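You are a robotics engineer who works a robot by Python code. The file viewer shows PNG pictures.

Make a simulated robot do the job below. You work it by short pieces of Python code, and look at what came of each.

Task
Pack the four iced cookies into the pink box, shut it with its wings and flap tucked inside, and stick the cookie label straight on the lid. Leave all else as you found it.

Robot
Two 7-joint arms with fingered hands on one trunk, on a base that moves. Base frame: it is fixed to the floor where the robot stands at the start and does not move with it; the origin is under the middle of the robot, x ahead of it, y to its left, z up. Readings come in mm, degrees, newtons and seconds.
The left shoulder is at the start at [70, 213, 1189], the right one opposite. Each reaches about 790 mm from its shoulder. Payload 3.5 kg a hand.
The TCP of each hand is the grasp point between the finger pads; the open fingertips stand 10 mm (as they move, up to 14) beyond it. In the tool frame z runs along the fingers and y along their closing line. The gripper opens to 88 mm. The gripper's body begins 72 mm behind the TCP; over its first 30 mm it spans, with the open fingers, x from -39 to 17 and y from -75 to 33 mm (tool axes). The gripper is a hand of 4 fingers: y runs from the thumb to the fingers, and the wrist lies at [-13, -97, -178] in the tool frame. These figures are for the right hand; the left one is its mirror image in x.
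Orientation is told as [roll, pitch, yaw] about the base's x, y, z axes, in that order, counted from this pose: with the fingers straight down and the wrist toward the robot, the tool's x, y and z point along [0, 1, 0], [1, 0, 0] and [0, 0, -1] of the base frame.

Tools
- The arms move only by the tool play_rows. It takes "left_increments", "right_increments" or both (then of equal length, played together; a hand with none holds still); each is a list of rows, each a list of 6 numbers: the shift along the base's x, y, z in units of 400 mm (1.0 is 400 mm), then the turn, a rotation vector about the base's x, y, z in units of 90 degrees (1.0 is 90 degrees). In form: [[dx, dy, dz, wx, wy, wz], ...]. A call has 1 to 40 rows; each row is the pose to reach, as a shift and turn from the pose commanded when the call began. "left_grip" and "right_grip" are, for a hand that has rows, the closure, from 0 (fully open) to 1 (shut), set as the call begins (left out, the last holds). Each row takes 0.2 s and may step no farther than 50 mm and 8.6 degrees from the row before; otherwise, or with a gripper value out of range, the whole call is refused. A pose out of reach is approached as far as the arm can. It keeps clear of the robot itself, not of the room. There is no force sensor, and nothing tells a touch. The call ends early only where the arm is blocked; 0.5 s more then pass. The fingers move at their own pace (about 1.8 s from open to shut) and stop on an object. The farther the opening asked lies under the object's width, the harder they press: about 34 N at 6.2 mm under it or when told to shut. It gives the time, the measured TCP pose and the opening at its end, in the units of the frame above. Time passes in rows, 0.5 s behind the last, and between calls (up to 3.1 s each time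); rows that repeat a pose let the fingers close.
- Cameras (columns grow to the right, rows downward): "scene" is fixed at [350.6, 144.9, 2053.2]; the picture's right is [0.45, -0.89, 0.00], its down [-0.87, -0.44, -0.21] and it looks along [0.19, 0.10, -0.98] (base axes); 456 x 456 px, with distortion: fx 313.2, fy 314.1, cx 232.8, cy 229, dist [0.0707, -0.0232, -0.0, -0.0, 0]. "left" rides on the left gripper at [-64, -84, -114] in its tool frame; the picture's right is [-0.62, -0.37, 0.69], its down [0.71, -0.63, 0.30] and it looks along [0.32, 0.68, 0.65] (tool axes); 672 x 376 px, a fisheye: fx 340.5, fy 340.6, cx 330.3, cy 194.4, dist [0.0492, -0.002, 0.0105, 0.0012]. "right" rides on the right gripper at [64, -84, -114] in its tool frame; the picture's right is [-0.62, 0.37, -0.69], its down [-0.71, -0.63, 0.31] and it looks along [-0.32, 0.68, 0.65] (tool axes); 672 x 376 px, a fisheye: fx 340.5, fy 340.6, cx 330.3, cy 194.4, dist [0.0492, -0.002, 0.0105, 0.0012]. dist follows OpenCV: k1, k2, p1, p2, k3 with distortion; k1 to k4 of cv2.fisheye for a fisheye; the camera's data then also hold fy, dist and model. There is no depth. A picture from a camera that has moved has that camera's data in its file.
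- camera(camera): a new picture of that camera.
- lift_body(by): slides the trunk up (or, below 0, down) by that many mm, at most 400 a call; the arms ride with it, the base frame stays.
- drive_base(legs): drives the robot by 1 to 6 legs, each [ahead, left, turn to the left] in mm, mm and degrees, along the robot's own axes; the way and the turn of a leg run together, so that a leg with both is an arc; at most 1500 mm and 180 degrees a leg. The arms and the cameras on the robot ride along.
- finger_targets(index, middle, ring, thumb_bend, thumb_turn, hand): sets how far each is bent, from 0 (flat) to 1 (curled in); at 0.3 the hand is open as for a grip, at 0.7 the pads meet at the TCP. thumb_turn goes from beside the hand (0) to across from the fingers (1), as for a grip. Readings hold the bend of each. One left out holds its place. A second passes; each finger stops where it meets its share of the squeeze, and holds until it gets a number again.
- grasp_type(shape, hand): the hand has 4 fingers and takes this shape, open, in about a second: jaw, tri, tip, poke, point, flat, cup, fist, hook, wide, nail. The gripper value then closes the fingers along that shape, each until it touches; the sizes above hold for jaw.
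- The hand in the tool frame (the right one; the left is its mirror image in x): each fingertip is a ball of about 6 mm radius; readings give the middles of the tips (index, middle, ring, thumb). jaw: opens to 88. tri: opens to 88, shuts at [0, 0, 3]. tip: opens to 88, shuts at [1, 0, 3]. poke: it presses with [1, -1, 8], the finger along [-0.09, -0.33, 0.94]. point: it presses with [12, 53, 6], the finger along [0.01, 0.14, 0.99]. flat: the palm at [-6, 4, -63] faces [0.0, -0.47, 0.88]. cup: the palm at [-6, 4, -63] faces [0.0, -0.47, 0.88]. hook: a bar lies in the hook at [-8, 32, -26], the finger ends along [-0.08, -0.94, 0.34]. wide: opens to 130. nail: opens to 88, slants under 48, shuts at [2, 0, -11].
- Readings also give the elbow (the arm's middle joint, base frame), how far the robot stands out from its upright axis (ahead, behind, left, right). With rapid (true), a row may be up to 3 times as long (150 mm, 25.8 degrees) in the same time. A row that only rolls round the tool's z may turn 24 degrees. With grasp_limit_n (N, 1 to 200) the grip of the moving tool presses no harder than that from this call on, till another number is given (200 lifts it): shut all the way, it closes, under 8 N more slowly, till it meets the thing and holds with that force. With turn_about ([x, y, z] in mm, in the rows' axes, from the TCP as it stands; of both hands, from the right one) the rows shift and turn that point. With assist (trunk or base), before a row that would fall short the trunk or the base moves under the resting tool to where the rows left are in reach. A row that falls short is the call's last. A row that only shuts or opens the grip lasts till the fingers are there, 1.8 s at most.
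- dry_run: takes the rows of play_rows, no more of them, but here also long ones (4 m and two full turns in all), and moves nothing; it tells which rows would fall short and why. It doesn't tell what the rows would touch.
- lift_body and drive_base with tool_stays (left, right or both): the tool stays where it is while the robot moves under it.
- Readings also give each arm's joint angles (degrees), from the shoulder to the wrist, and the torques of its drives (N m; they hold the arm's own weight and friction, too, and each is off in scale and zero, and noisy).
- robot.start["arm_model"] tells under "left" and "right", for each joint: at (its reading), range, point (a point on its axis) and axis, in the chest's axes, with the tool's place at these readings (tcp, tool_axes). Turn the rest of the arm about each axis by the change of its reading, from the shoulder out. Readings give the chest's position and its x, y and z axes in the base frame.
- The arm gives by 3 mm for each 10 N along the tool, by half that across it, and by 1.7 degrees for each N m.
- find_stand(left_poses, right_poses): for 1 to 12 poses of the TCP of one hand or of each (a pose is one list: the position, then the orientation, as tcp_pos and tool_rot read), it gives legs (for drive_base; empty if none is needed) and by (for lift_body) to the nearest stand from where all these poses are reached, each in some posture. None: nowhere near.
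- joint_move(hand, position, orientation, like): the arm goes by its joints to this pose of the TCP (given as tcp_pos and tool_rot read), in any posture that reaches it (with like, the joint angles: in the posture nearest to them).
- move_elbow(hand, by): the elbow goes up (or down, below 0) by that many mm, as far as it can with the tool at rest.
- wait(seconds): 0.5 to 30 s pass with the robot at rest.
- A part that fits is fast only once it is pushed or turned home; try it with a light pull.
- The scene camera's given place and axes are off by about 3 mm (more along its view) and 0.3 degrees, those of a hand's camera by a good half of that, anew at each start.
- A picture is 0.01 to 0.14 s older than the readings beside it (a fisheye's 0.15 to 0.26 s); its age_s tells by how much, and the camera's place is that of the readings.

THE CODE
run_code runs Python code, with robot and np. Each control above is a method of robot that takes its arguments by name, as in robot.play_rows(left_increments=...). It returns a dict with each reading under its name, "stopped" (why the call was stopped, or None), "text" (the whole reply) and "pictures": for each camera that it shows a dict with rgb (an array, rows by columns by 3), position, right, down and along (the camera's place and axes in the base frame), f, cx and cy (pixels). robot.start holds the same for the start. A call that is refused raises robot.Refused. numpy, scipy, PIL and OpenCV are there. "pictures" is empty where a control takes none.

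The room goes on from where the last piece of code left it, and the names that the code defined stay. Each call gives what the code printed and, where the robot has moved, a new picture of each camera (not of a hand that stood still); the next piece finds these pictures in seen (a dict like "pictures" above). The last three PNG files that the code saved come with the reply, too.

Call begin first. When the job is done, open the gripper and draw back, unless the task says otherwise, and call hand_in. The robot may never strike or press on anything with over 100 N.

Request:
begin()

```text
The code runs in /workdir/runs/start0.
clock: 0.0
left_tcp_pos: [467.6, 68.5, 1067.1]
left_tool_rot: [0.0, 0.1, 0.0]
left_gripper_width: 87.7
left_shape: jaw
left_bend: [0.3, 0.3, 0.3, 0.3, 0.97]
left_fingertips: [[-5.5, 49.1, 2.0], [8.4, 50.1, 2.5], [23.2, 50.1, 0.2], [0.0, -49.9, 1.3]]
left_joint angles: [157.8, 0.2, 34.6, 122.6, 29.4, -2.8, 17.7]
left_joint torques: [6.34, 2.48, 0.66, -3.11, 0.24, 0.56, 0.04]
left_elbow: [206.2, 199.5, 1452.2]
right_tcp_pos: [429.8, -275.1, 1146.1]
right_tool_rot: [0.0, 0.1, 0.0]
right_gripper_width: 87.5
right_shape: jaw
right_bend: [0.3, 0.3, 0.3, 0.3, 0.97]
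right_fingertips: [[4.6, 49.0, 2.4], [-8.8, 50.4, 3.2], [-23.4, 49.8, -0.2], [0.0, -50.5, 0.9]]
right_joint angles: [169.9, -19.2, -39.3, 128.6, -41.0, -13.6, -6.9]
right_joint torques: [7.55, 0.56, -2.1, -4.51, -0.13, 0.43, -0.02]
right_elbow: [144.1, -136.5, 1464.1]
trunk travel left (down, up): [-752.0, 88.0]
robot x, y, heading: [-0.4, -1.8, -0.0]
stands out: [532.0, 265.0, 276.0, 328.0]
chest position: [3.4, -1.3, 1189.3]
chest axes: [[1.0, 0.0, -0.0023], [0.0, 1.0, 0.0003], [0.0023, -0.0003, 1.0]]
at 0 s; pictures: scene, right, left
```

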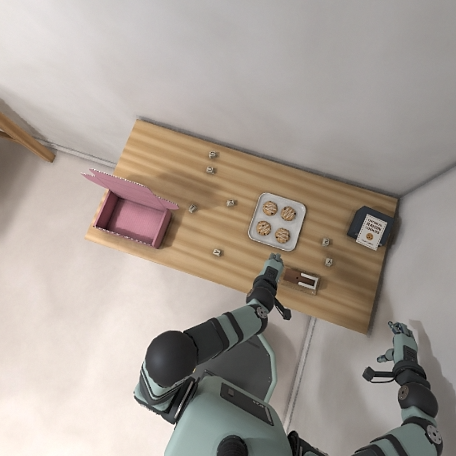

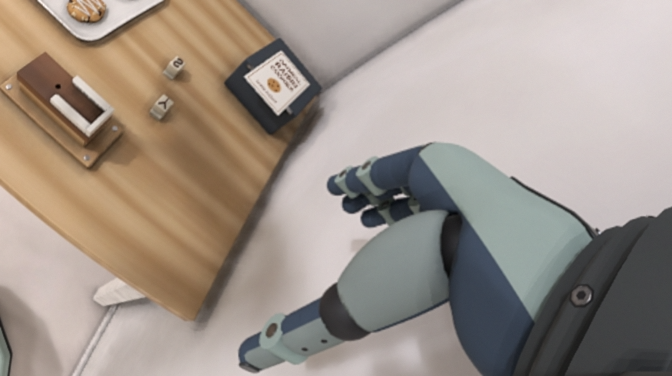

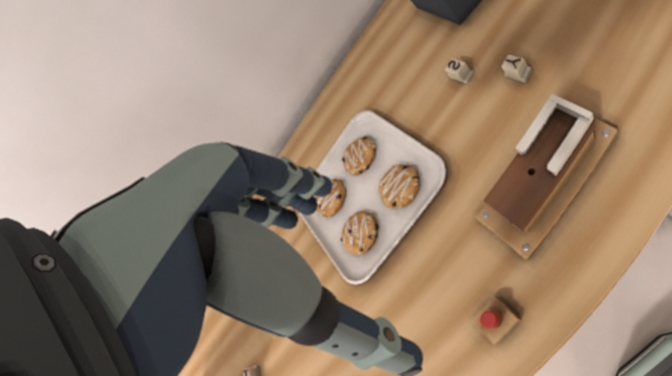

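```python
from PIL import Image
import cv2, os
print(robot.start.keys())
for k,v in robot.start.items():
    if k!='pictures' and k!='text': print(k, v)
for c,p in robot.start['pictures'].items():
    print(c,{k:v for k,v in p.items() if k!='rgb'})
im=robot.start['pictures']['scene']['rgb']
Image.fromarray(im[100:350,60:420]).resize((1440,1000),Image.BICUBIC).save('a.png')
```

```text
dict_keys(['stopped', 'text', 'clock', 'left_tcp_pos', 'left_tool_rot', 'left_gripper_width', 'left_shape', 'left_bend', 'left_fingertips', 'left_joint angles', 'left_joint torques', 'left_elbow', 'right_tcp_pos', 'right_tool_rot', 'right_gripper_width', 'right_shape', 'right_bend', 'right_fingertips', 'right_joint angles', 'right_joint torques', 'right_elbow', 'trunk travel left (down, up)', 'robot x, y, heading', 'stands out', 'chest position', 'chest axes', 'pictures', 'arm_model'])
stopped None
clock 0.0
left_tcp_pos [467.6, 68.5, 1067.1]
left_tool_rot [0.0, 0.1, 0.0]
left_gripper_width 87.7
left_shape jaw
left_bend [0.3, 0.3, 0.3, 0.3, 0.97]
left_fingertips [[-5.5, 49.1, 2.0], [8.4, 50.1, 2.5], [23.2, 50.1, 0.2], [0.0, -49.9, 1.3]]
left_joint angles [157.8, 0.2, 34.6, 122.6, 29.4, -2.8, 17.7]
left_joint torques [6.34, 2.48, 0.66, -3.11, 0.24, 0.56, 0.04]
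left_elbow [206.2, 199.5, 1452.2]
right_tcp_pos [429.8, -275.1, 1146.1]
right_tool_rot [0.0, 0.1, 0.0]
right_gripper_width 87.5
right_shape jaw
right_bend [0.3, 0.3, 0.3, 0.3, 0.97]
right_fingertips [[4.6, 49.0, 2.4], [-8.8, 50.4, 3.2], [-23.4, 49.8, -0.2], [0.0, -50.5, 0.9]]
right_joint angles [169.9, -19.2, -39.3, 128.6, -41.0, -13.6, -6.9]
right_joint torques [7.55, 0.56, -2.1, -4.51, -0.13, 0.43, -0.02]
right_elbow [144.1, -136.5, 1464.1]
trunk travel left (down, up) [-752.0, 88.0]
robot x, y, heading [-0.4, -1.8, -0.0]
stands out [532.0, 265.0, 276.0, 328.0]
chest position [3.4, -1.3, 1189.3]
chest axes [[1.0, 0.0, -0.0023], [0.0, 1.0, 0.0003], [0.0023, -0.0003, 1.0]]
arm_model {'left': {'at': [157.75, 0.21, 34.62, 122.63, 29.38, -2.78, 17.67], 'range': [[-66.0, 170.0], [-23.0, 147.0], [-147.0, 147.0], [2.0, 144.0], [-84.0, 84.0], [-115.0, 115.0], [-172.0, 172.0]], 'point': [[67.2, 145.8, 0.3], [67.2, 213.3, 0.2], [100.6, 213.6, 82.3], [200.4, 198.0, 264.7], [318.9, 82.7, 114.4], [365.3, 81.7, 58.9], [398.5, 81.6, 15.1]], 'axis': [[0.0, -1.0, 0.0003], [-0.9264, 0.0001, 0.3765], [-0.3764, -0.004, -0.9264], [0.5252, 0.8229, -0.2169], [0.7285, -0.303, 0.6143], [-0.2418, -0.9529, -0.1832], [-0.6048, 0.0003, 0.7964]], 'slides': [False, False, False, False, False, False, False], 'tcp': [462.8, 69.0, -118.6], 'tool_axes': [[0.0001, 1.0, -0.0004], [1.0, -0.0001, 0.0037], [0.0037, -0.0004, -1.0]]}, 'right': {'at': [169.88, -19.16, -39.32, 128.59, -40.99, -13.63, -6.9], 'range': [[-66.0, 170.0], [-23.0, 147.0], [-147.0, 147.0], [2.0, 144.0], [-84.0, 84.0], [-115.0, 115.0], [-172.0, 172.0]], 'point': [[67.2, -145.0, 0.4], [67.2, -212.5, 0.4], [81.7, -183.4, 82.7], [138.6, -132.8, 276.9], [272.3, -285.3, 182.9], [328.3, -287.4, 137.2], [361.6, -287.4, 93.4]], 'axis': [[0.0, -1.0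, 0.0003], [0.9848, -0.0001, -0.1734], [0.1638, 0.3286, 0.9302], [0.58, 0.7306, -0.3602], [-0.6258, 0.1165, -0.7712], [-0.0957, -0.9928, -0.0724], [0.6048, -0.0002, -0.7964]], 'slides': [False, False, False, False, False, False, False], 'tcp': [425.8, -274.8, -40.3], 'tool_axes': [[0.0001, 1.0, -0.0003], [1.0, -0.0001, 0.0037], [0.0037, -0.0003, -1.0]]}}
scene {'position': array([ 350.6,  144.9, 2053.2]), 'right': array([ 0.4503, -0.8929,  0.    ]), 'down': array([-0.8727, -0.4402, -0.2111]), 'along': array([ 0.1884,  0.095 , -0.9775]), 'f': 313.2, 'cx': 232.8, 'cy': 229.0, 'fy': 314.1, 'dist': array([ 0.0707, -0.0232, -0.    , -0.    ,  0.    ]), 'model': 'radial', 'age_s': 0.064}
right {'position': array([ 347.4, -212. , 1260.4]), 'right': array([ 0.3684, -0.6204,  0.6924]), 'down': array([-0.6312, -0.7137, -0.3036]), 'along': array([ 0.6825, -0.3251, -0.6546]), 'f': 340.5, 'cx': 330.3, 'cy': 194.4, 'fy': 340.6, 'dist': array([ 0.0492, -0.002 ,  0.0105,  0.0012]), 'model': 'fisheye', 'age_s': 0.25}
left {'position': array([ 386.8,    5.3, 1184.1]), 'right': array([-0.3692, -0.6188, -0.6933]), 'down': array([-0.6306,  0.7149, -0.3023]), 'along': array([ 0.6827,  0.3255, -0.6541]), 'f': 340.5, 'cx': 330.3, 'cy': 194.4, 'fy': 340.6, 'dist': array([ 0.0492, -0.002 ,  0.0105,  0.0012]), 'model': 'fisheye', 'age_s': 0.214}
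at 0 s; pictures: a.png
```

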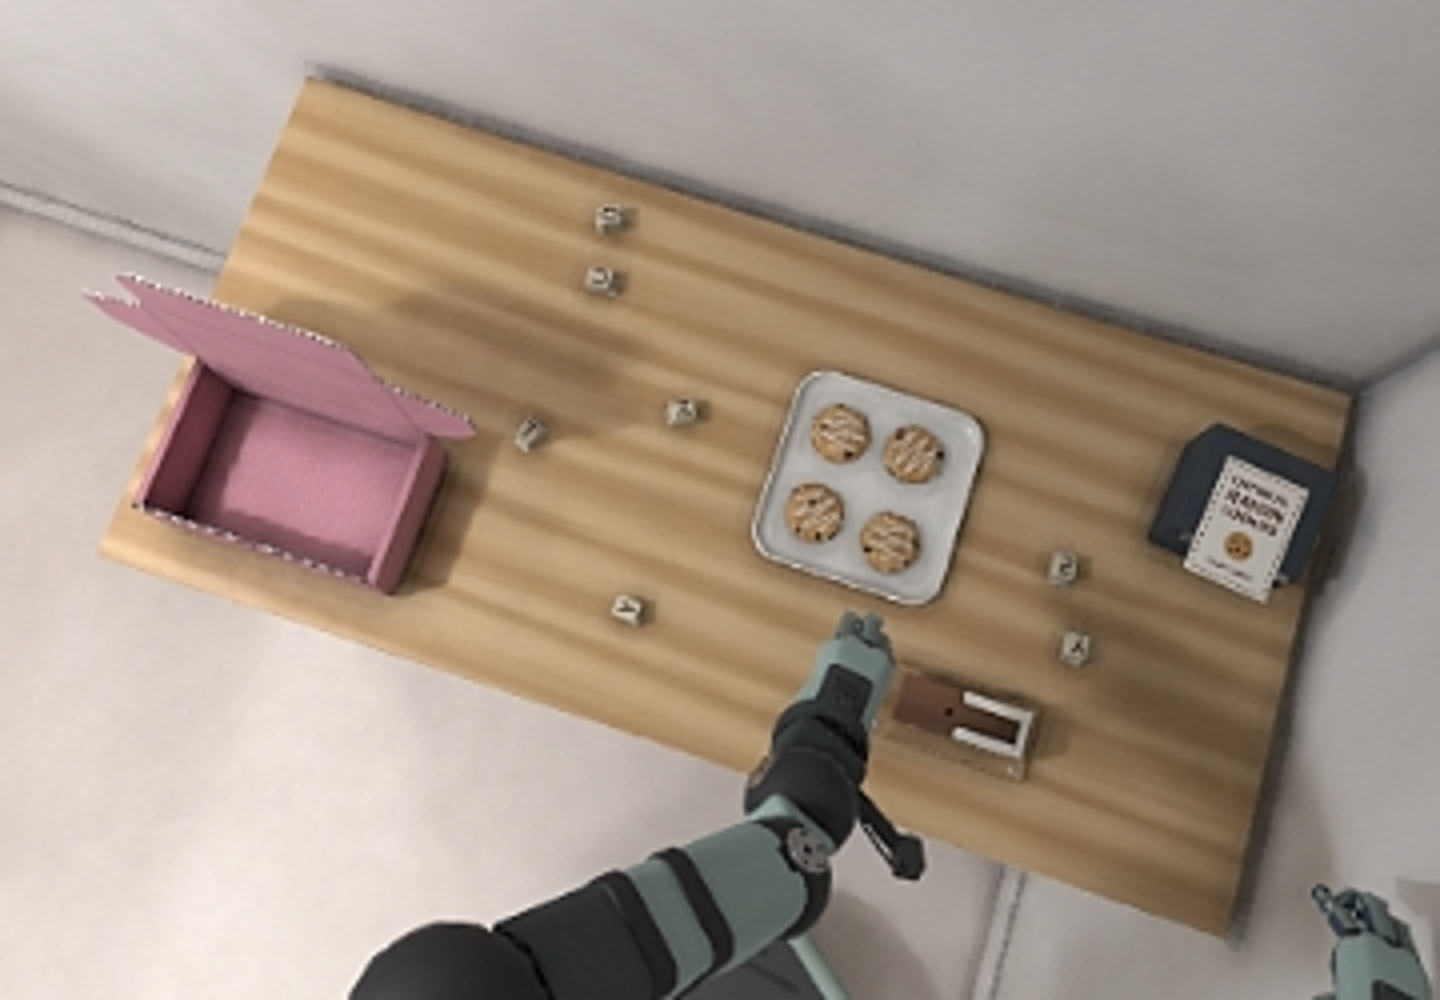

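```python
from scipy.spatial.transform import Rotation as Rot
def KD(p):
    K=np.array([[p['f'],0,p['cx']],[0,p.get('fy',p['f']),p['cy']],[0,0,1.]])
    return K,np.array(p['dist'],float)
def Rc(p): return np.array([p['right'],p['down'],p['along']],float)
def ray(p,uv):
    K,D=KD(p); uv=np.array(uv,float).reshape(-1,1,2)
    if p['model']=='fisheye':
        x=(uv[:,0,0]-K[0,2])/K[0,0]; y=(uv[:,0,1]-K[1,2])/K[1,1]
        td=np.hypot(x,y); t=td.copy()
        for _ in range(20):
            f=t*(1+D[0]*t**2+D[1]*t**4+D[2]*t**6+D[3]*t**8)-td
            df=1+3*D[0]*t**2+5*D[1]*t**4+7*D[2]*t**6+9*D[3]*t**8
            t=t-f/df
        s=np.sin(t)/np.maximum(td,1e-9)
        d=np.stack([x*s,y*s,np.cos(t)],1)
    else:
        n=cv2.undistortPoints(uv,K,D).reshape(-1,2)
        d=np.c_[n,np.ones(len(n))]
    d=d@Rc(p); d/=np.linalg.norm(d,axis=1,keepdims=True)
    return d[0] if len(d)==1 else d
def proj(p,X):
    X=np.array(X,float); one=X.ndim==1; X=X.reshape(-1,3)
    c=(X-p['position'])@Rc(p).T; K,D=KD(p)
    if p['model']=='fisheye':
        r=np.hypot(c[:,0],c[:,1]); t=np.arctan2(r,c[:,2])
        td=t*(1+D[0]*t**2+D[1]*t**4+D[2]*t**6+D[3]*t**8)
        x=c[:,0]/np.maximum(r,1e-9)*td; y=c[:,1]/np.maximum(r,1e-9)*td
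    else:
        x=c[:,0]/c[:,2]; y=c[:,1]/c[:,2]; r2=x*x+y*y; k=1+D[0]*r2+D[1]*r2*r2; x=x*k;y=y*k
    o=np.c_[K[0,0]*x+K[0,2],K[1,1]*y+K[1,2]]
    return o[0] if one else o
def onz(p,uv,z):
    d=ray(p,uv); o=p['position']
    if d.ndim==1: return o+d*(z-o[2])/d[2]
    return o+d*((z-o[2])/d[:,2:3])
def tri(*obs):
    A=np.zeros((3,3));b=np.zeros(3);L=[]
    for p,uv in obs:
        d=ray(p,uv);M=np.eye(3)-np.outer(d,d);A+=M;b+=M@p['position'];L.append((M,p['position']))
    X=np.linalg.solve(A,b)
    return X.round(1),[round(float(np.linalg.norm(M@(X-o))),1) for M,o in L]
def crop(p,box,s,name,grid=None):
    im=p['rgb'] if isinstance(p,dict) else p
    x0,y0,x1,y1=box
    a=cv2.resize(im[y0:y1,x0:x1],None,fx=s,fy=s,interpolation=cv2.INTER_CUBIC).copy()
    if grid:
        for x in range((x0//grid+1)*grid,x1,grid):
            X=int((x-x0+.5)*s); cv2.line(a,(X,0),(X,10),(255,0,0),1); cv2.putText(a,str(x),(X-12,22),0,.4,(255,0,0),1)
        for y in range((y0//grid+1)*grid,y1,grid):
            Y=int((y-y0+.5)*s); cv2.line(a,(0,Y),(10,Y),(255,0,0),1); cv2.putText(a,str(y),(12,Y+4),0,.4,(255,0,0),1)
    Image.fromarray(a).save(name)
S0=robot.start['pictures']
np.set_printoptions(suppress=True,precision=1,linewidth=150)
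def s4(x,y): return (60+(x+.5)/4-.5,100+(y+.5)/4-.5)
print('hole',tri((S0['scene'],s4(948,712)),(S0['left'],(531,172)),(S0['right'],(58,86))))
print('S die',tri((S0['scene'],s4(1063,566)),(S0['left'],(455,66)),(S0['right'],(177,63))))
print('Y die',tri((S0['scene'],s4(1077,646)),(S0['left'],(513,63)),(S0['right'],(163,103))))
print('table corner',tri((S0['scene'],s4(1229,938)),(S0['right'],(194,321))))
print('cookie',tri((S0['scene'],s4(891,542)),(S0['left'],(399,185)),(S0['right'],(87,7))))
print('label cookie',tri((S0['scene'],s4(1238,546)),(S0['right'],(274,85))))
crop(S0['right'],(200,20,340,150),7,'a.png',20)
crop(S0['left'],(300,30,640,370),3,'b.png',20)
```

```text
hole (array([518.6, -32. , 887. ]), [1.0, 1.6, 0.9])
S die (array([697.4, -78.4, 865.8]), [1.5, 2.1, 1.7])
Y die (array([ 632.2, -118.9,  864.8]), [0.3, 1.9, 2.1])
table corner (array([ 456.8, -354.5,  818.3]), [2.1, 2.1])
cookie (array([647.8,  78.8, 852.4]), [0.8, 2.5, 1.8])
label cookie (array([ 770.1, -201.3,  917.5]), [0.8, 0.8])
at 0 s; pictures: a.png, b.png
```

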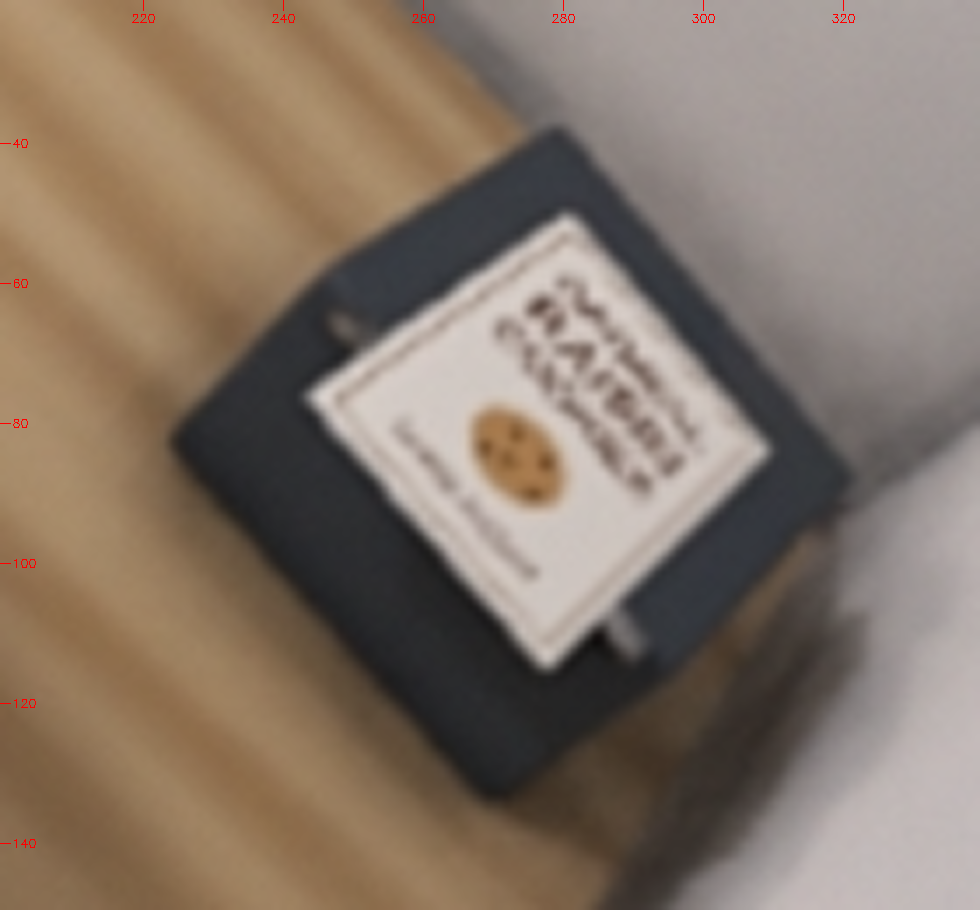

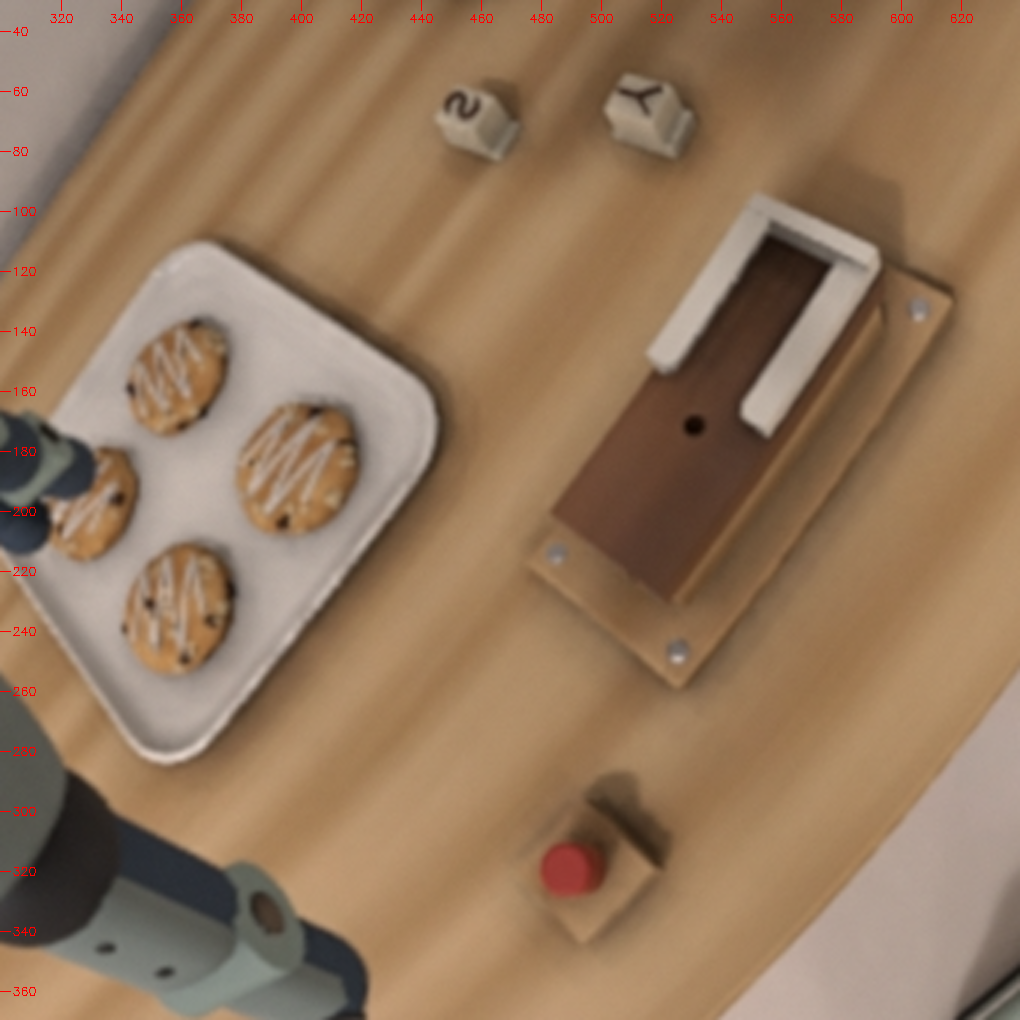

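```python
def ortho(p,z,xr,yr,s=1.0,name=None,grid=50,frame=None):
    # image: up=+x, left=+y
    xs=np.arange(xr[1],xr[0],-1/s); ys=np.arange(yr[1],yr[0],-1/s)
    Y,X=np.meshgrid(ys,xs); P=np.c_[X.ravel(),Y.ravel(),np.full(X.size,z)]
    if frame is not None: P=P@frame[1].T+frame[0]
    uv=proj(p,P).astype(np.float32)
    a=cv2.remap(p['rgb'],uv[:,0].reshape(X.shape),uv[:,1].reshape(X.shape),cv2.INTER_CUBIC)
    if grid:
        b=a.copy()
        for x in range(int(np.ceil(xr[0]/grid))*grid,int(xr[1]),grid):
            r=int(round((xr[1]-x)*s)); cv2.line(b,(0,r),(a.shape[1],r),(0,255,255),1); cv2.putText(a,str(x),(2,r-2),0,.4,(255,0,0),1); cv2.putText(b,str(x),(2,r-2),0,.4,(255,0,0),1)
        for y in range(int(np.ceil(yr[0]/grid))*grid,int(yr[1]),grid):
            c=int(round((yr[1]-y)*s)); cv2.line(b,(c,0),(c,a.shape[0]),(0,255,255),1); cv2.putText(a,str(y),(c+2,12),0,.4,(255,0,0),1); cv2.putText(b,str(y),(c+2,12),0,.4,(255,0,0),1)
        a=cv2.addWeighted(a,.72,b,.28,0)
    if name: Image.fromarray(a).save(name)
    return a
ortho(S0['scene'],838,(200,1050),(-450,900),1.1,'a.png');
for n,uv in dict(FL=(100,553),FR=(1229,938),BR=(1352,398),BL=(308,76)).items(): print(n,onz(S0['scene'],s4(*uv),838))
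print(tri((S0['scene'],s4(1017,771)),(S0['left'],(606,132))))
```

```text
FL [293.8 761.8 838. ]
FR [ 456.1 -348.5  838. ]
BR [ 988.5 -268.2  838. ]
BL [826.9 840.9 838. ]
(array([ 504. , -116.4,  850.1]), [1.6, 1.6])
at 0 s; pictures: a.png
```

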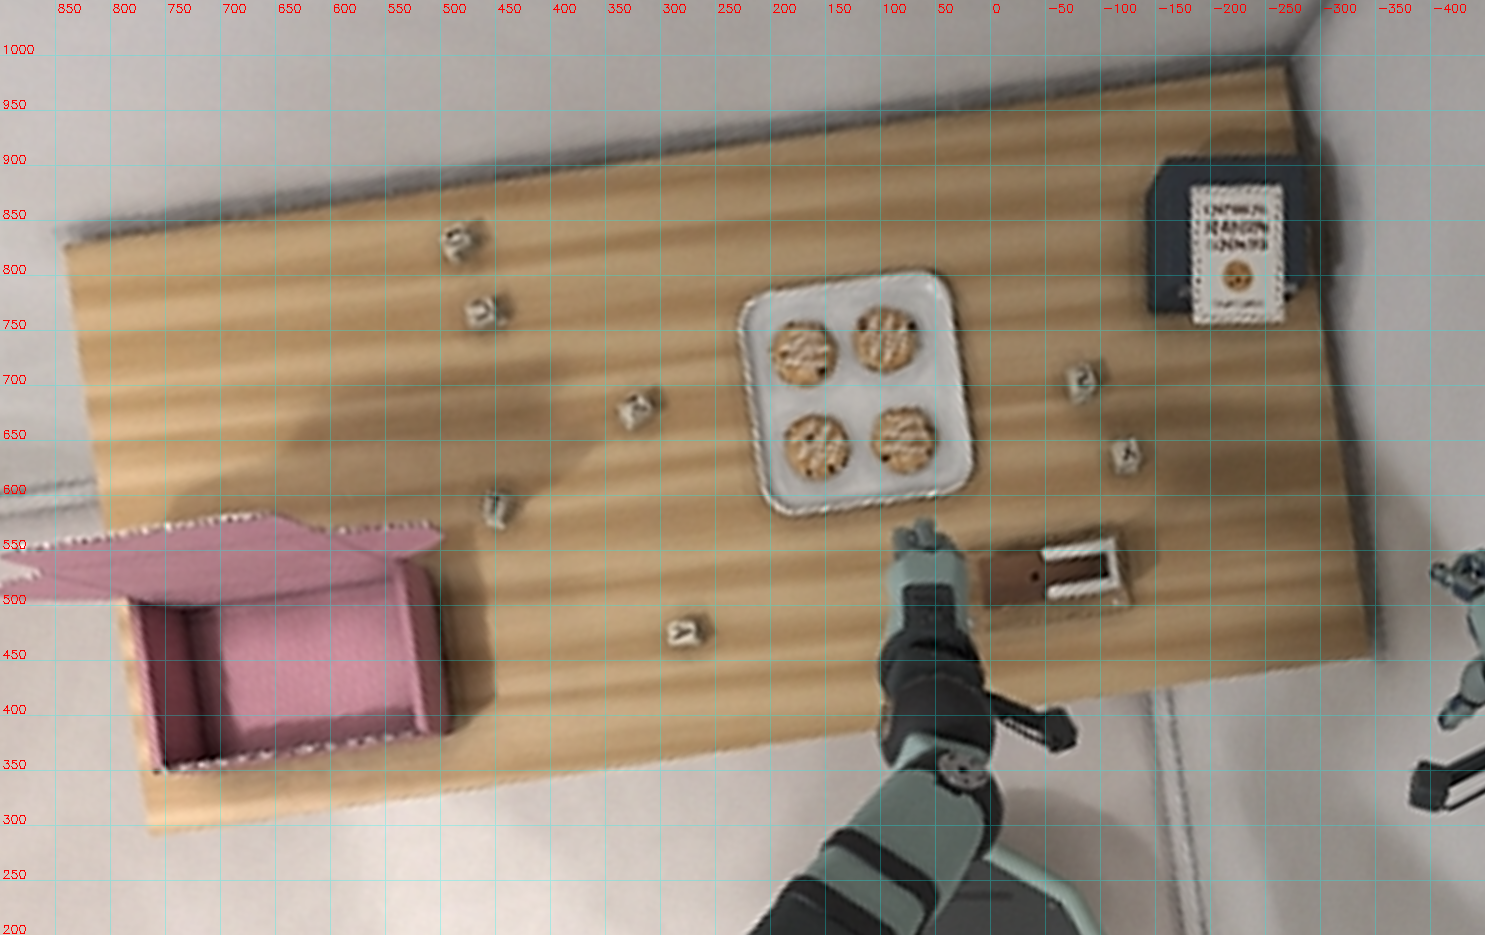

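```python
R0=np.array([[0,1,0],[1,0,0],[0,0,-1.]]).T
def RPY(r,p,y): return Rot.from_euler('xyz',[r,p,y],degrees=True).as_matrix()@R0
def toRPY(R): return Rot.from_matrix(R@R0.T).as_euler('xyz',degrees=True)
def RV(v): return Rot.from_rotvec(np.radians(np.array(v,float))).as_matrix()
last=dict(robot.start); cmd={}
def upd(r):
    for k,v in r.items():
        if k not in('pictures',): last[k]=v
    if r.get('stopped'): print('STOPPED:',r['stopped'])
    return r
def meas(h): return np.array(last[h+'_tcp_pos'],float),RPY(*last[h+'_tool_rot'])
def sync(*hs):
    for h in hs or ('left','right'): cmd[h]=meas(h)
sync()
def st(*hs):
    for h in hs or ('left','right'):
        print(h,last[h+'_tcp_pos'],last[h+'_tool_rot'],'w',last[h+'_gripper_width'],'err',(meas(h)[0]-cmd[h][0]).round(1),'q',last[h+'_joint angles'],'elb',last[h+'_elbow'])
def interp(a,b,n):
    w=Rot.from_matrix(b[1]@a[1].T).as_rotvec()
    return [(a[0]+(b[0]-a[0])*t,Rot.from_rotvec(w*t).as_matrix()@a[1]) for t in np.arange(1,n+1)/n]
def nsteps(a,b,step,ang):
    return max(1,int(np.ceil(np.linalg.norm(b[0]-a[0])/step)),int(np.ceil(np.degrees(Rot.from_matrix(b[1]@a[1].T).magnitude())/ang)))
def rows(h,poses,base=None):
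    p0,Rb=base or cmd[h]
    return [list((p-p0)/400)+list(np.degrees(Rot.from_matrix(R@Rb.T).as_rotvec())/90) for p,R in poses]
def play(paths,grip=None,**kw):
    n=max(len(v) for v in paths.values())
    paths={h:list(v)+[v[-1]]*(n-len(v)) for h,v in paths.items()}
    for i in range(0,n,40):
        a={h+'_increments':rows(h,v[i:i+40]) for h,v in paths.items()}
        if grip and i==0:
            for h,g in grip.items(): a[h+'_grip']=g
        r=upd(robot.play_rows(**a,**kw))
        if r.get('stopped'):
            print(r['text'][:600]); sync(*paths.keys()); return r
        for h,v in paths.items(): cmd[h]=v[i:i+40][-1]
    return r
def P(h,p=None,R=None):
    return (np.array(cmd[h][0] if p is None else p,float), cmd[h][1] if R is None else (RPY(*R) if np.ndim(R)==1 else R))
def go(h,p=None,R=None,step=35,ang=7,grip=None,hold=0,**kw):
    b=P(h,p,R); path=interp(cmd[h],b,nsteps(cmd[h],b,step,ang))+[b]*hold
    return play({h:path},None if grip is None else {h:grip},**kw)
def go2(L,Rr,step=35,ang=7,grip=None,hold=0,**kw):
    a=P('left',*L);b=P('right',*Rr)
    n=max(nsteps(cmd['left'],a,step,ang),nsteps(cmd['right'],b,step,ang))
    return play({'left':interp(cmd['left'],a,n)+[a]*hold,'right':interp(cmd['right'],b,n)+[b]*hold},grip,**kw)
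def dry(h,*poses):
    r=robot.dry_run(**{h+'_increments':rows(h,[P(h,*q) for q in poses])}); print(r['text'][:900]); return r
def cam(c):
    r=robot.camera(camera=c); upd(r); return r['pictures'][c]
def drive_to(x,y,hd,**kw):
    X,Y,H=last['robot x, y, heading']; c,s=np.cos(np.radians(H)),np.sin(np.radians(H))
    dx,dy=x-X,y-Y
    r=upd(robot.drive_base(legs=[[c*dx+s*dy,-s*dx+c*dy,hd-H]],**kw)); sync(); print('base',last['robot x, y, heading']); return r
r=go2(([380,170,1200],),([380,-170,1200],))
print(r['text']); print(r['pictures'].keys())
```

```text
clock: 1.5
left_tcp_pos: [450.8, 86.2, 1091.8]
left_tool_rot: [0.0, 0.1, 0.0]
left_gripper_width: 87.7
left_shape: jaw
left_bend: [0.3, 0.3, 0.3, 0.3, 0.97]
left_fingertips: [[-5.5, 49.1, 2.0], [8.4, 50.1, 2.5], [23.2, 50.1, 0.2], [0.0, -49.9, 1.3]]
left_joint angles: [163.4, 4.2, 34.3, 126.4, 29.5, -5.6, 16.0]
left_joint torques: [5.92, 1.26, 0.96, -3.77, 0.28, 0.41, -0.02]
left_elbow: [177.2, 216.1, 1462.9]
right_tcp_pos: [427.9, -274.4, 1147.6]
right_tool_rot: [0.0, 0.1, 0.0]
right_gripper_width: 87.5
right_shape: jaw
right_bend: [0.3, 0.3, 0.3, 0.3, 0.97]
right_fingertips: [[4.6, 49.0, 2.4], [-8.8, 50.4, 3.2], [-23.4, 49.8, -0.2], [0.0, -50.5, 0.9]]
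right_joint angles: [169.8, -20.1, -40.1, 128.9, -42.1, -13.9, -6.6]
right_joint torques: [7.24, 0.61, -2.31, -4.75, -0.19, 0.47, 0.03]
right_elbow: [143.1, -129.4, 1463.2]
right hand out of reach, approached as far as the arm can: row 1 (row 1: the arm would meet the robot's body; short by 20.0 mm and 0.0 degrees)
left joints allow a turn about the tool's z of: [230.0, -60.0]
right joints allow a turn about the tool's z of: [0.0, -110.0]
trunk travel left (down, up): [-752.0, 88.0]
robot x, y, heading: [-0.4, -1.8, -0.0]
stands out: [515.0, 265.0, 289.0, 326.0]
chest position: [2.1, 0.2, 1187.4]
chest axes: [[1.0, 0.0, -0.0018], [0.0, 1.0, 0.0002], [0.0018, -0.0002, 1.0]]
dict_keys([])
at 1 s; pictures: scene, left
```

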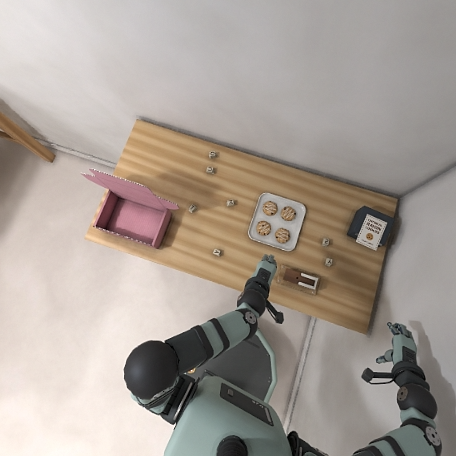

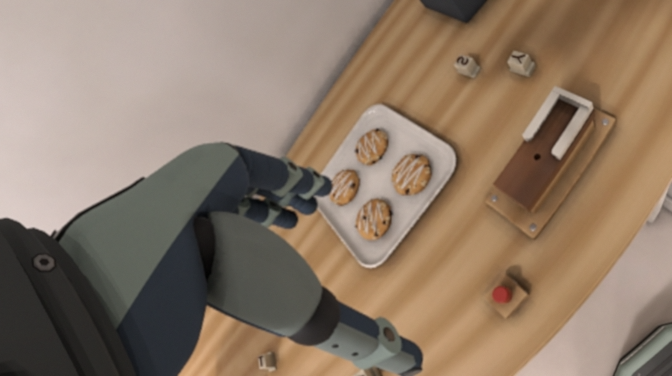

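```python
AM=robot.start['arm_model']
def fk_chest(h,q,full=False):
    m=AM[h]; R=np.eye(3); t=np.zeros(3); pts=[];axs=[]
    for i in range(7):
        a=np.array(m['axis'][i]);a=a/np.linalg.norm(a); p=np.array(m['point'][i])
        pts.append(R@p+t);axs.append(R@a)
        Ri=Rot.from_rotvec(a*np.radians(q[i]-m['at'][i])).as_matrix()
        t=t+R@(p-Ri@p); R=R@Ri
    T=np.array(m['tool_axes']).T; u,_,v=np.linalg.svd(T); T=u@v
    out=(R@np.array(m['tcp'])+t,R@T)
    return out+(np.array(pts),np.array(axs)) if full else out
def chest(): return np.array(last['chest position'],float),np.array(last['chest axes'],float).T
def mkchest(x,y,hd,z=1189): return np.array([x+3,y,z],float),RV([0,0,hd])
def fk(h,q,ch=None):
    c,C=ch or chest(); p,R,pts,axs=fk_chest(h,q,True); return C@p+c,C@R,pts@C.T+c
def ik(h,p,R,q0,ch=None,it=60,margin=3):
    c,C=ch or chest(); p=C.T@(np.array(p,float)-c); R=C.T@R
    rg=np.array(AM[h]['range']); lo=rg[:,0]+margin; hi=rg[:,1]-margin; q=np.clip(np.array(q0,float),lo,hi)
    for _ in range(it):
        pp,RR,pts,axs=fk_chest(h,q,True)
        e=np.r_[p-pp,200*Rot.from_matrix(R@RR.T).as_rotvec()]
        if np.linalg.norm(e)<.2: break
        J=np.r_[np.cross(axs,pp-pts).T,200*axs.T]
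        dq=np.degrees(J.T@np.linalg.solve(J@J.T+100*np.eye(6),e))
        bad=((q<=lo)&(dq<0))|((q>=hi)&(dq>0))
        if bad.any():
            J[:,bad]=0; dq=np.degrees(J.T@np.linalg.solve(J@J.T+100*np.eye(6),e))
        dq*=min(1,25/np.abs(dq).max()); q=np.clip(q+dq,lo,hi)
    return q,np.linalg.norm(e)
def iks(h,p,R,ch=None,n=25,show=True):
    rg=np.array(AM[h]['range']); rs=np.random.RandomState(0); out=[]
    for i in range(n):
        q,e=ik(h,p,R,rg[:,0]+(rg[:,1]-rg[:,0])*(.15+.7*rs.rand(7)),ch)
        if e<1: out.append((min(np.min(q-rg[:,0]),np.min(rg[:,1]-q)),q,fk(h,q,ch)[2][3]))
    out.sort(key=lambda o:o[2][2])
    if show:
        for m,q,el in out: print(round(m),q.round(0),'elb',el.round(0))
    return out
def play(paths,grip=None,**kw):
    n=max(len(v) for v in paths.values())
    paths={h:list(v)+[v[-1]]*(n-len(v)) for h,v in paths.items()}
    for i in range(0,n,40):
        a={h+'_increments':rows(h,v[i:i+40]) for h,v in paths.items()}
        if grip and i==0:
            for h,g in grip.items(): a[h+'_grip']=g
        r=upd(robot.play_rows(**a,**kw))
        odd=[l for l in r['text'].split('\n') if any(w in l for w in('out of reach','short','blocked','backed'))]
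        if r.get('stopped') or odd:
            print('!!',odd); sync(*paths.keys()); raise RuntimeError('move ended early')
        for h,v in paths.items(): cmd[h]=v[i:i+40][-1]
    return r
sync()
for h in('left','right'): print(fk(h,last[h+'_joint angles'])[0],last[h+'_tcp_pos'])
print('down'); iks('left',[450,213,900],RPY(0,0,0));
print('fwd'); iks('left',[450,213,1150],RPY(0,-50,0));
```

```text
[ 448.4   86.8 1090.9] [450.8, 86.2, 1091.8]
[ 425.4 -273.1 1147. ] [427.9, -274.4, 1147.6]
down
3 [ 22.  33. 138. 126. -81. 103. 150.] elb [186. 359. 958.]
7 [ 71.  57. 103. 126.  77.  43. -29.] elb [ 247.  445. 1135.]
10 [ 77.  57.  96. 127.  74.  42. -28.] elb [ 250.  446. 1149.]
11 [ 78.  57.  95. 127.  73.  42. -28.] elb [ 250.  446. 1151.]
17 [ 91.  56.  79. 127.  66.  40. -26.] elb [ 256.  444. 1184.]
17 [ 93.  56.  75. 127.  64.  40. -26.] elb [ 257.  443. 1191.]
16 [110.  51.  52. 128.  52.  38. -22.] elb [ 268.  427. 1242.]
16 [116.  47.  44. 128.  47.  37. -20.] elb [ 273.  415. 1264.]
16 [117.  46.  42. 128.  45.  36. -20.] elb [ 274.  412. 1270.]
16 [119.  45.  40. 128.  44.  36. -20.] elb [ 275.  409. 1274.]
5 [ -61.  136. -141.  128.   43.   36.  -19.] elb [ 276.  406. 1278.]
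16 [121.  43.  37. 128.  41.  36. -19.] elb [ 277.  402. 1283.]
15 [121.  42.  36. 129.  41.  36. -18.] elb [ 278.  400. 1286.]
15 [126.  35.  27. 129.  32.  35. -16.] elb [ 285.  374. 1314.]
15 [128.  33.  24. 129.  30.  34. -15.] elb [ 287.  364. 1322.]
3 [129. -20. -20. 129. -25.  34.   5.] elb [ 304.  122. 1344.]
3 [129. -20. -20. 129. -25.  34.   4.] elb [ 304.  123. 1345.]
4 [130. -19. -19. 129. -24.  34.   4.] elb [ 304.  126. 1346.]
4 [130. -19. -19. 129. -24.  34.   4.] elb [ 304.  126. 1346.]
5 [130. -18. -18. 129. -23.  34.   4.] elb [ 304.  129. 1348.]
15 [133.  14.   7. 129.  10.  33.  -8.] elb [ 299.  280. 1362.]
fwd
at 1 s; pictures: none, as the robot has not moved
```

```python
upd(robot.lift_body(by=70)); sync()
r=drive_to(-150,440,8.3); st()
```

```text
base [-184.9, 430.4, 8.3]
left [249.8, 584.2, 1162.2] [0.0, 0.1, 8.5] w 87.7 err [0. 0. 0.] q [163.9, 4.3, 34.3, 126.2, 29.4, -6.1, 15.9] elb [-41.8, 671.1, 1532.0]
right [282.1, 225.3, 1216.9] [0.0, 0.2, 8.6] w 87.5 err [0. 0. 0.] q [170.1, -20.3, -40.3, 128.5, -42.4, -14.5, -6.3] elb [-25.5, 322.4, 1532.6]
at 6 s; pictures: scene, right, left
```

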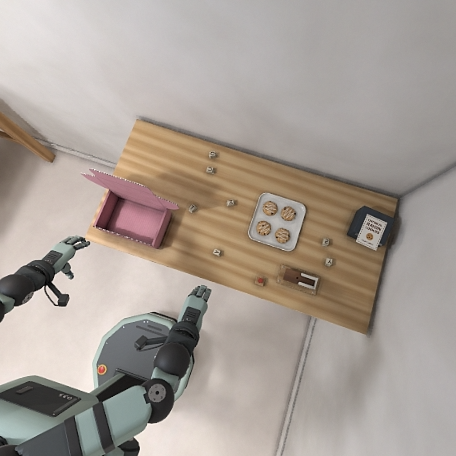

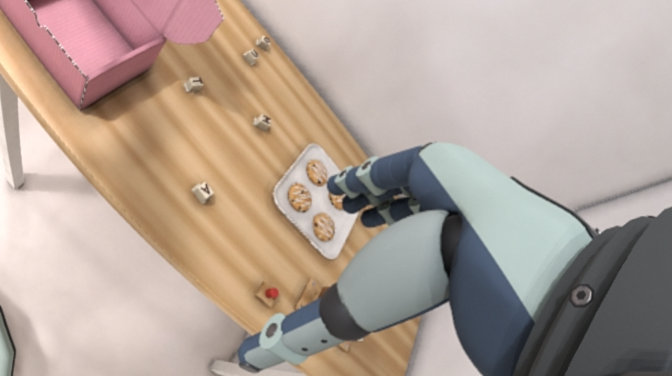

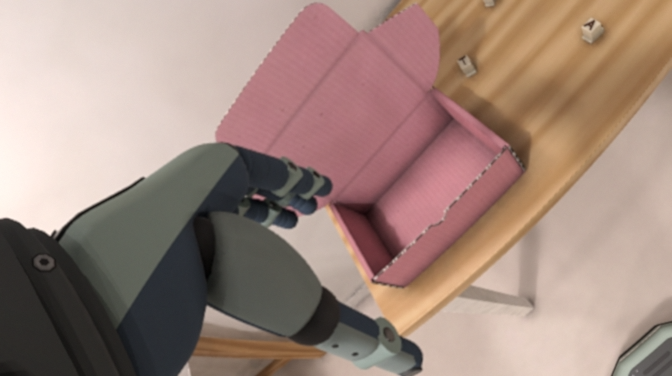

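```python
def drive_to(x,y,hd,**kw):
    X,Y,H=last['robot x, y, heading']; t=np.radians(hd-H); Hm=np.radians(H)+t/2; c,s=np.cos(Hm),np.sin(Hm)
    k=1 if abs(t)<1e-4 else (t/2)/np.sin(t/2)
    dx,dy=x-X,y-Y
    r=upd(robot.drive_base(legs=[[k*(c*dx+s*dy),k*(-s*dx+c*dy),hd-H]],**kw)); sync(); print('base',last['robot x, y, heading']); return r
def view(p,target,fov=50,size=(1000,800),name=None,up=(0,0,1),marks=None,lines=None,tick=100):
    a=np.array(target,float)-p['position'];a/=np.linalg.norm(a)
    r=np.cross(a,up);r/=np.linalg.norm(r);d=np.cross(a,r)
    W,H=size;f=W/2/np.tan(np.radians(fov/2))
    u,v=np.meshgrid(np.arange(W)-W/2,np.arange(H)-H/2)
    D=a+u.reshape(-1,1)/f*r+v.reshape(-1,1)/f*d
    uv=proj(p,p['position']+D*1000).astype(np.float32)
    im=cv2.remap(p['rgb'],uv[:,0].reshape(H,W),uv[:,1].reshape(H,W),cv2.INTER_CUBIC)
    q=dict(position=p['position'],right=r,down=d,along=a,f=f,fy=f,cx=W/2,cy=H/2,dist=np.zeros(5),model='radial',rgb=im)
    if name: draw(q,name,marks,lines,tick)
    return q
def draw(q,name,marks=None,lines=None,tick=100):
    im=q['rgb'].copy();H,W=im.shape[:2]
    if tick:
        for x in range(0,W,tick): cv2.line(im,(x,0),(x,8),(255,0,0),1); cv2.putText(im,str(x),(x-10,20),0,.4,(255,0,0),1)
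        for y in range(0,H,tick): cv2.line(im,(0,y),(8,y),(255,0,0),1); cv2.putText(im,str(y),(10,y+4),0,.4,(255,0,0),1)
    for X in (marks if marks is not None else []):
        u=proj(q,X); cv2.drawMarker(im,(int(round(u[0])),int(round(u[1]))),(0,255,0),cv2.MARKER_CROSS,10,1)
    for L in (lines or []):
        L=np.array(L,float); pts=np.concatenate([np.linspace(L[i],L[i+1],8) for i in range(len(L)-1)])
        u=proj(q,pts); cv2.polylines(im,[np.round(u*16).astype(np.int32)],False,(0,255,255),1,cv2.LINE_AA,4)
    Image.fromarray(im).save(name)
A1=seen['left']; Sc=seen['scene']; A1r=seen['right']
v1=view(A1,[470,610,960],70,(1100,900),'a.png')
v2=view(Sc,[470,610,960],22,(1100,900),'b.png',up=(1,.146,0))
v3=view(A1r,[450,540,900],45,(1100,900),'c.png')
```

```text
at 6 s; pictures: a.png, b.png, c.png
```

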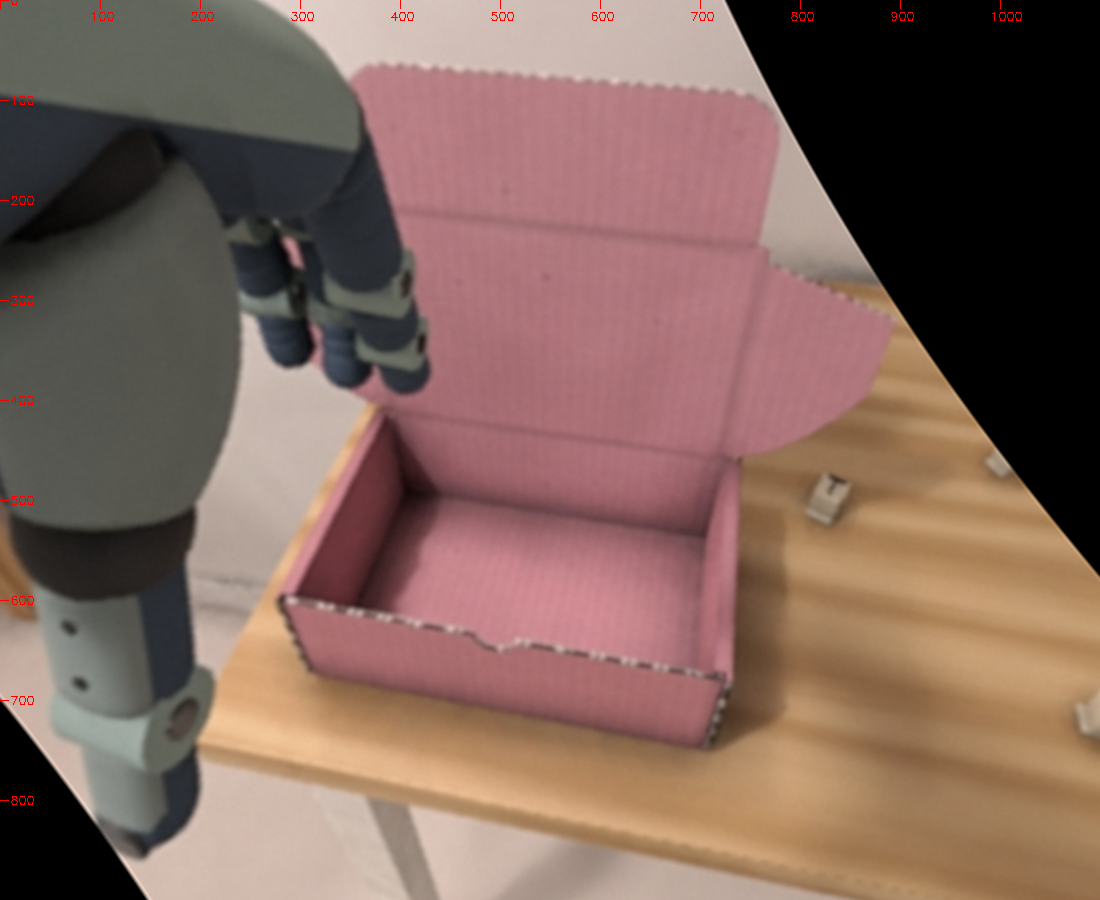

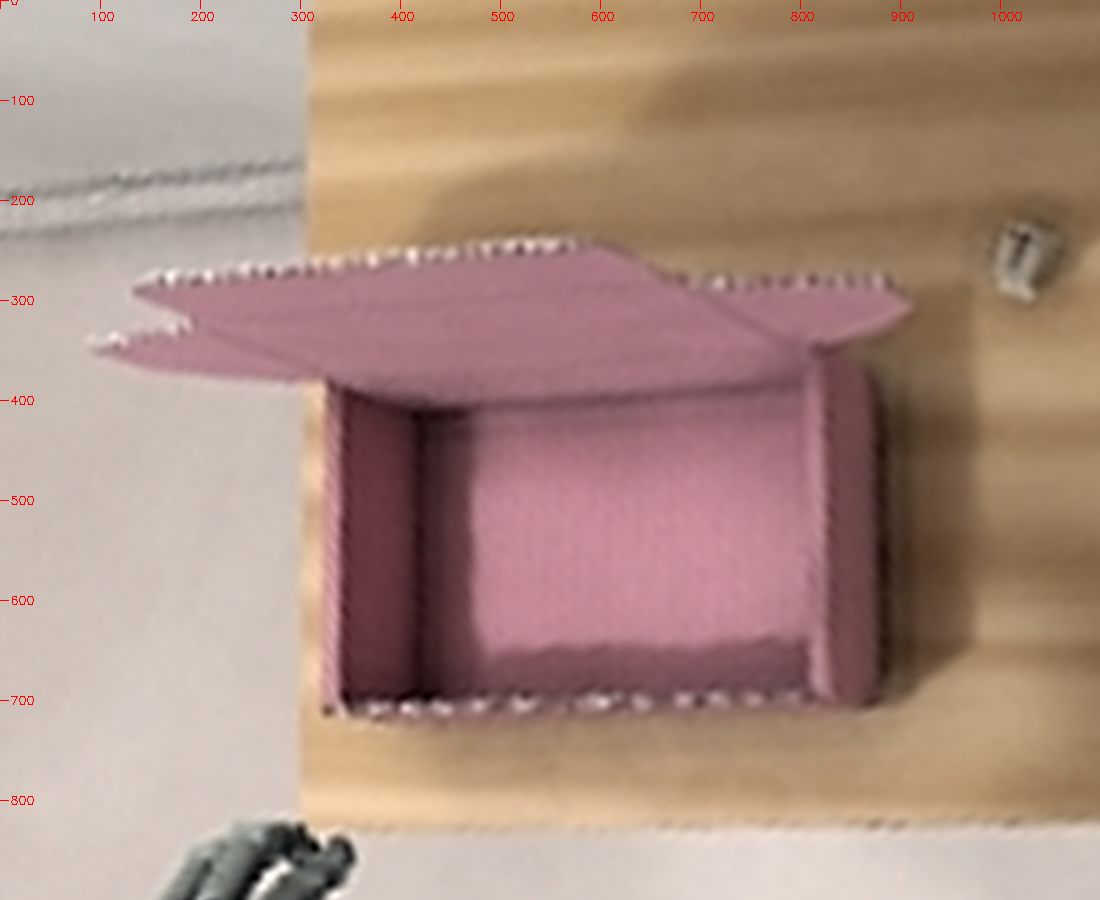

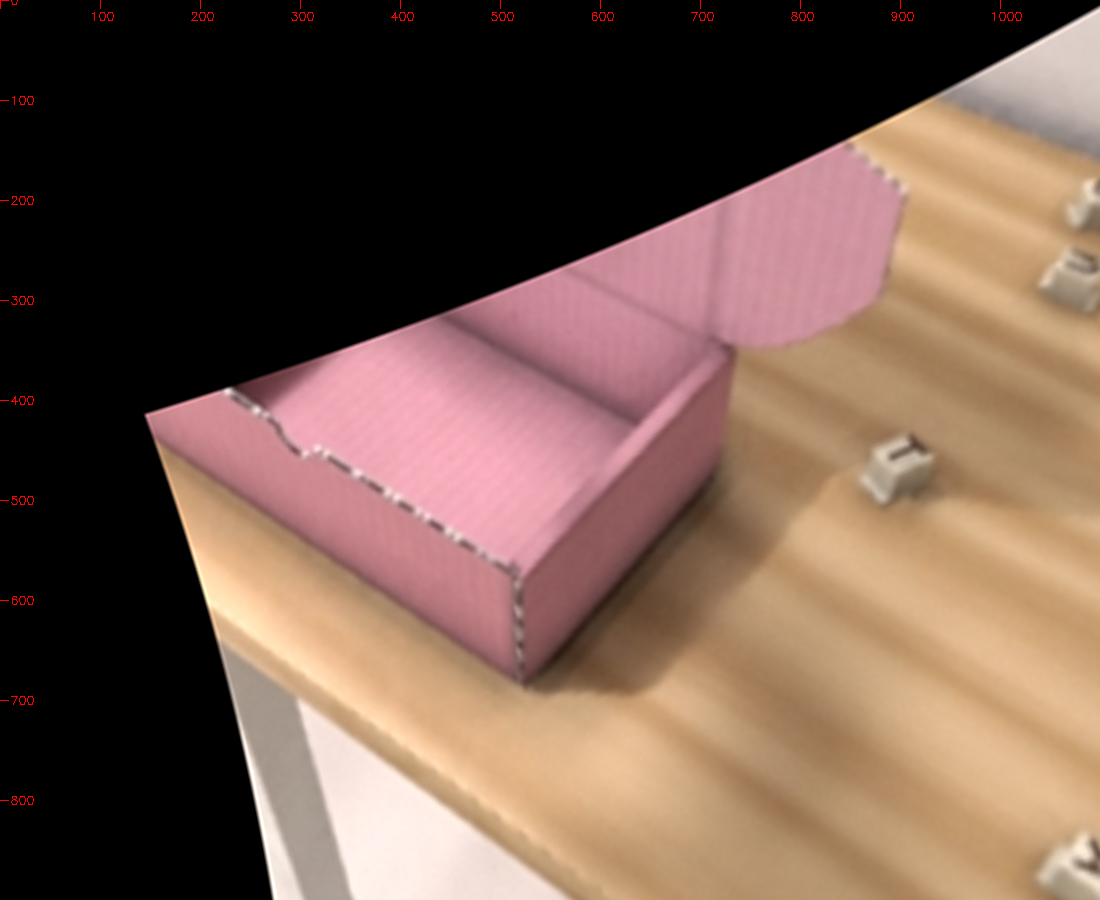

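```python
print('FR top',tri((v1,(727,677)),(v2,(826,697)),(v3,(520,568))))
print('FR bot',tri((v1,(712,747)),(v2,(877,703)),(v3,(524,685))))
print('FL top',tri((v1,(281,597)),(v2,(325,712))))
print('BR top',tri((v1,(741,457)),(v2,(826,345)),(v3,(733,345))))
print('BL top',tri((v1,(378,408)),(v2,(325,383))))
print('BL inner bottom',tri((v1,(410,492)),(v2,(418,413))))
print('notch',tri((v1,(500,648)),(v3,(303,455))))
print('wing tip',tri((v1,(893,318)),(v2,(889,279)),(v3,(906,188))))
print('wing low corner',tri((v1,(868,397)),(v2,(912,304)),(v3,(881,296))))
print('lid corner R',tri((v1,(767,247)),(v2,(672,279))))
print('flap top R',tri((v1,(745,92)),(v2,(585,240))))
print('flap top L',tri((v1,(375,64)),(v2,(160,272))))
print('FL bottom', onz(v1,(308,672),838))
print('T',tri((v1,(834,485)),(v2,(1020,243)),(v3,(905,448))))
```

```text
FR top (array([382.7, 487.8, 929.3]), [1.2, 2.0, 1.2])
FR bot (array([383.3, 485.8, 851.1]), [1.0, 1.2, 1.6])
FL top (array([348. , 712. , 934.5]), [1.3, 1.3])
BR top (array([528. , 506.6, 931.8]), [1.4, 2.4, 1.2])
BL top (array([493.6, 735.2, 933. ]), [0.5, 0.5])
BL inner bottom (array([493. , 723.4, 856.8]), [0.1, 0.1])
notch (array([367.7, 601.4, 914.4]), [0.9, 0.9])
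wing tip (array([ 537.8,  451. , 1040.9]), [1.9, 3.1, 1.4])
wing low corner (array([536.8, 451.2, 991.4]), [0.8, 0.9, 0.1])
lid corner R (array([ 525.5,  520.3, 1075.8]), [0.6, 0.6])
flap top R (array([ 526.6,  537. , 1141.7]), [6.3, 6.3])
flap top L (array([ 502.7,  702.4, 1143.7]), [2.5, 2.5])
FL bottom [354.6 726.1 838. ]
T (array([587.5, 443.5, 868.6]), [1.2, 1.2, 2.1])
at 6 s; pictures: none, as the robot has not moved
```

```python
TH=8.3; TR=RV([0,0,TH])
def T(u,v,z): return TR@np.array([u,v,z],float)
def toT(X): return np.array(X)@TR
print(toT([437,610,0]),toT([647,79,0]),toT([740,95,0]),toT([728,169,0]),toT([645,157,0]),toT([456,-348,0]))
for bu,bv,z in((90,100,1189),(90,250,1189)):
    b=T(bu,bv,0); ch=mkchest(b[0],b[1],TH,z); print('base',bu,bv,z)
    for nm,p,yaw in(('box',T(495,580,858),-85),('boxup',T(495,580,1000),-85),('far',T(746,-13,858),-20),('far',T(746,-13,858),-85),('near',T(660,62,858),0)):
        o=iks('left',p,RPY(0,0,yaw+TH),ch,n=10,show=False)
        print(nm,yaw,[(round(m),q.round(0),round(el[2])) for m,q,el in sorted(o,key=lambda a:-a[0])[:2]])
```

```text
[520.5 540.5   0. ] [651.6 -15.2   0. ] [746.  -12.8   0. ] [744.8  62.1   0. ] [660.9  62.2   0. ] [ 401.  -410.2    0. ]
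base 90 100 1189
box -85 [(47, array([ 112.,   54.,  -10.,   63.,  -37.,  -63., -108.]), 1226), (12, array([ 98.,  51., -15.,  48., -72., -57., -80.]), 1188)]
boxup -85 [(26, array([ 144.,   49.,  -26.,   74.,  -33.,  -73., -103.]), 1321), (7, array([129.,  49., -29.,  59., -77., -69., -69.]), 1286)]
far -20 []
far -85 []
near 0 [(12, array([102., -11.,  45.,  73.,  46.,  13.,  -1.]), 1230), (5, array([107., -18.,  33.,  75.,  37.,   7.,  10.]), 1250)]
base 90 250 1189
box -85 [(48, array([ 122.,   35.,  -18.,   96.,  -36.,  -36., -106.]), 1290), (33, array([ 116.,   67.,   32.,   97.,   32.,  -37., -139.]), 1224)]
boxup -85 [(21, array([ 135.,   72.,   45.,  101.,   63.,  -43., -140.]), 1252), (20, array([ 150.,   33.,  -24.,  105.,  -28.,  -50., -101.]), 1385)]
far -20 []
far -85 []
near 0 []
at 6 s; pictures: none, as the robot has not moved
```

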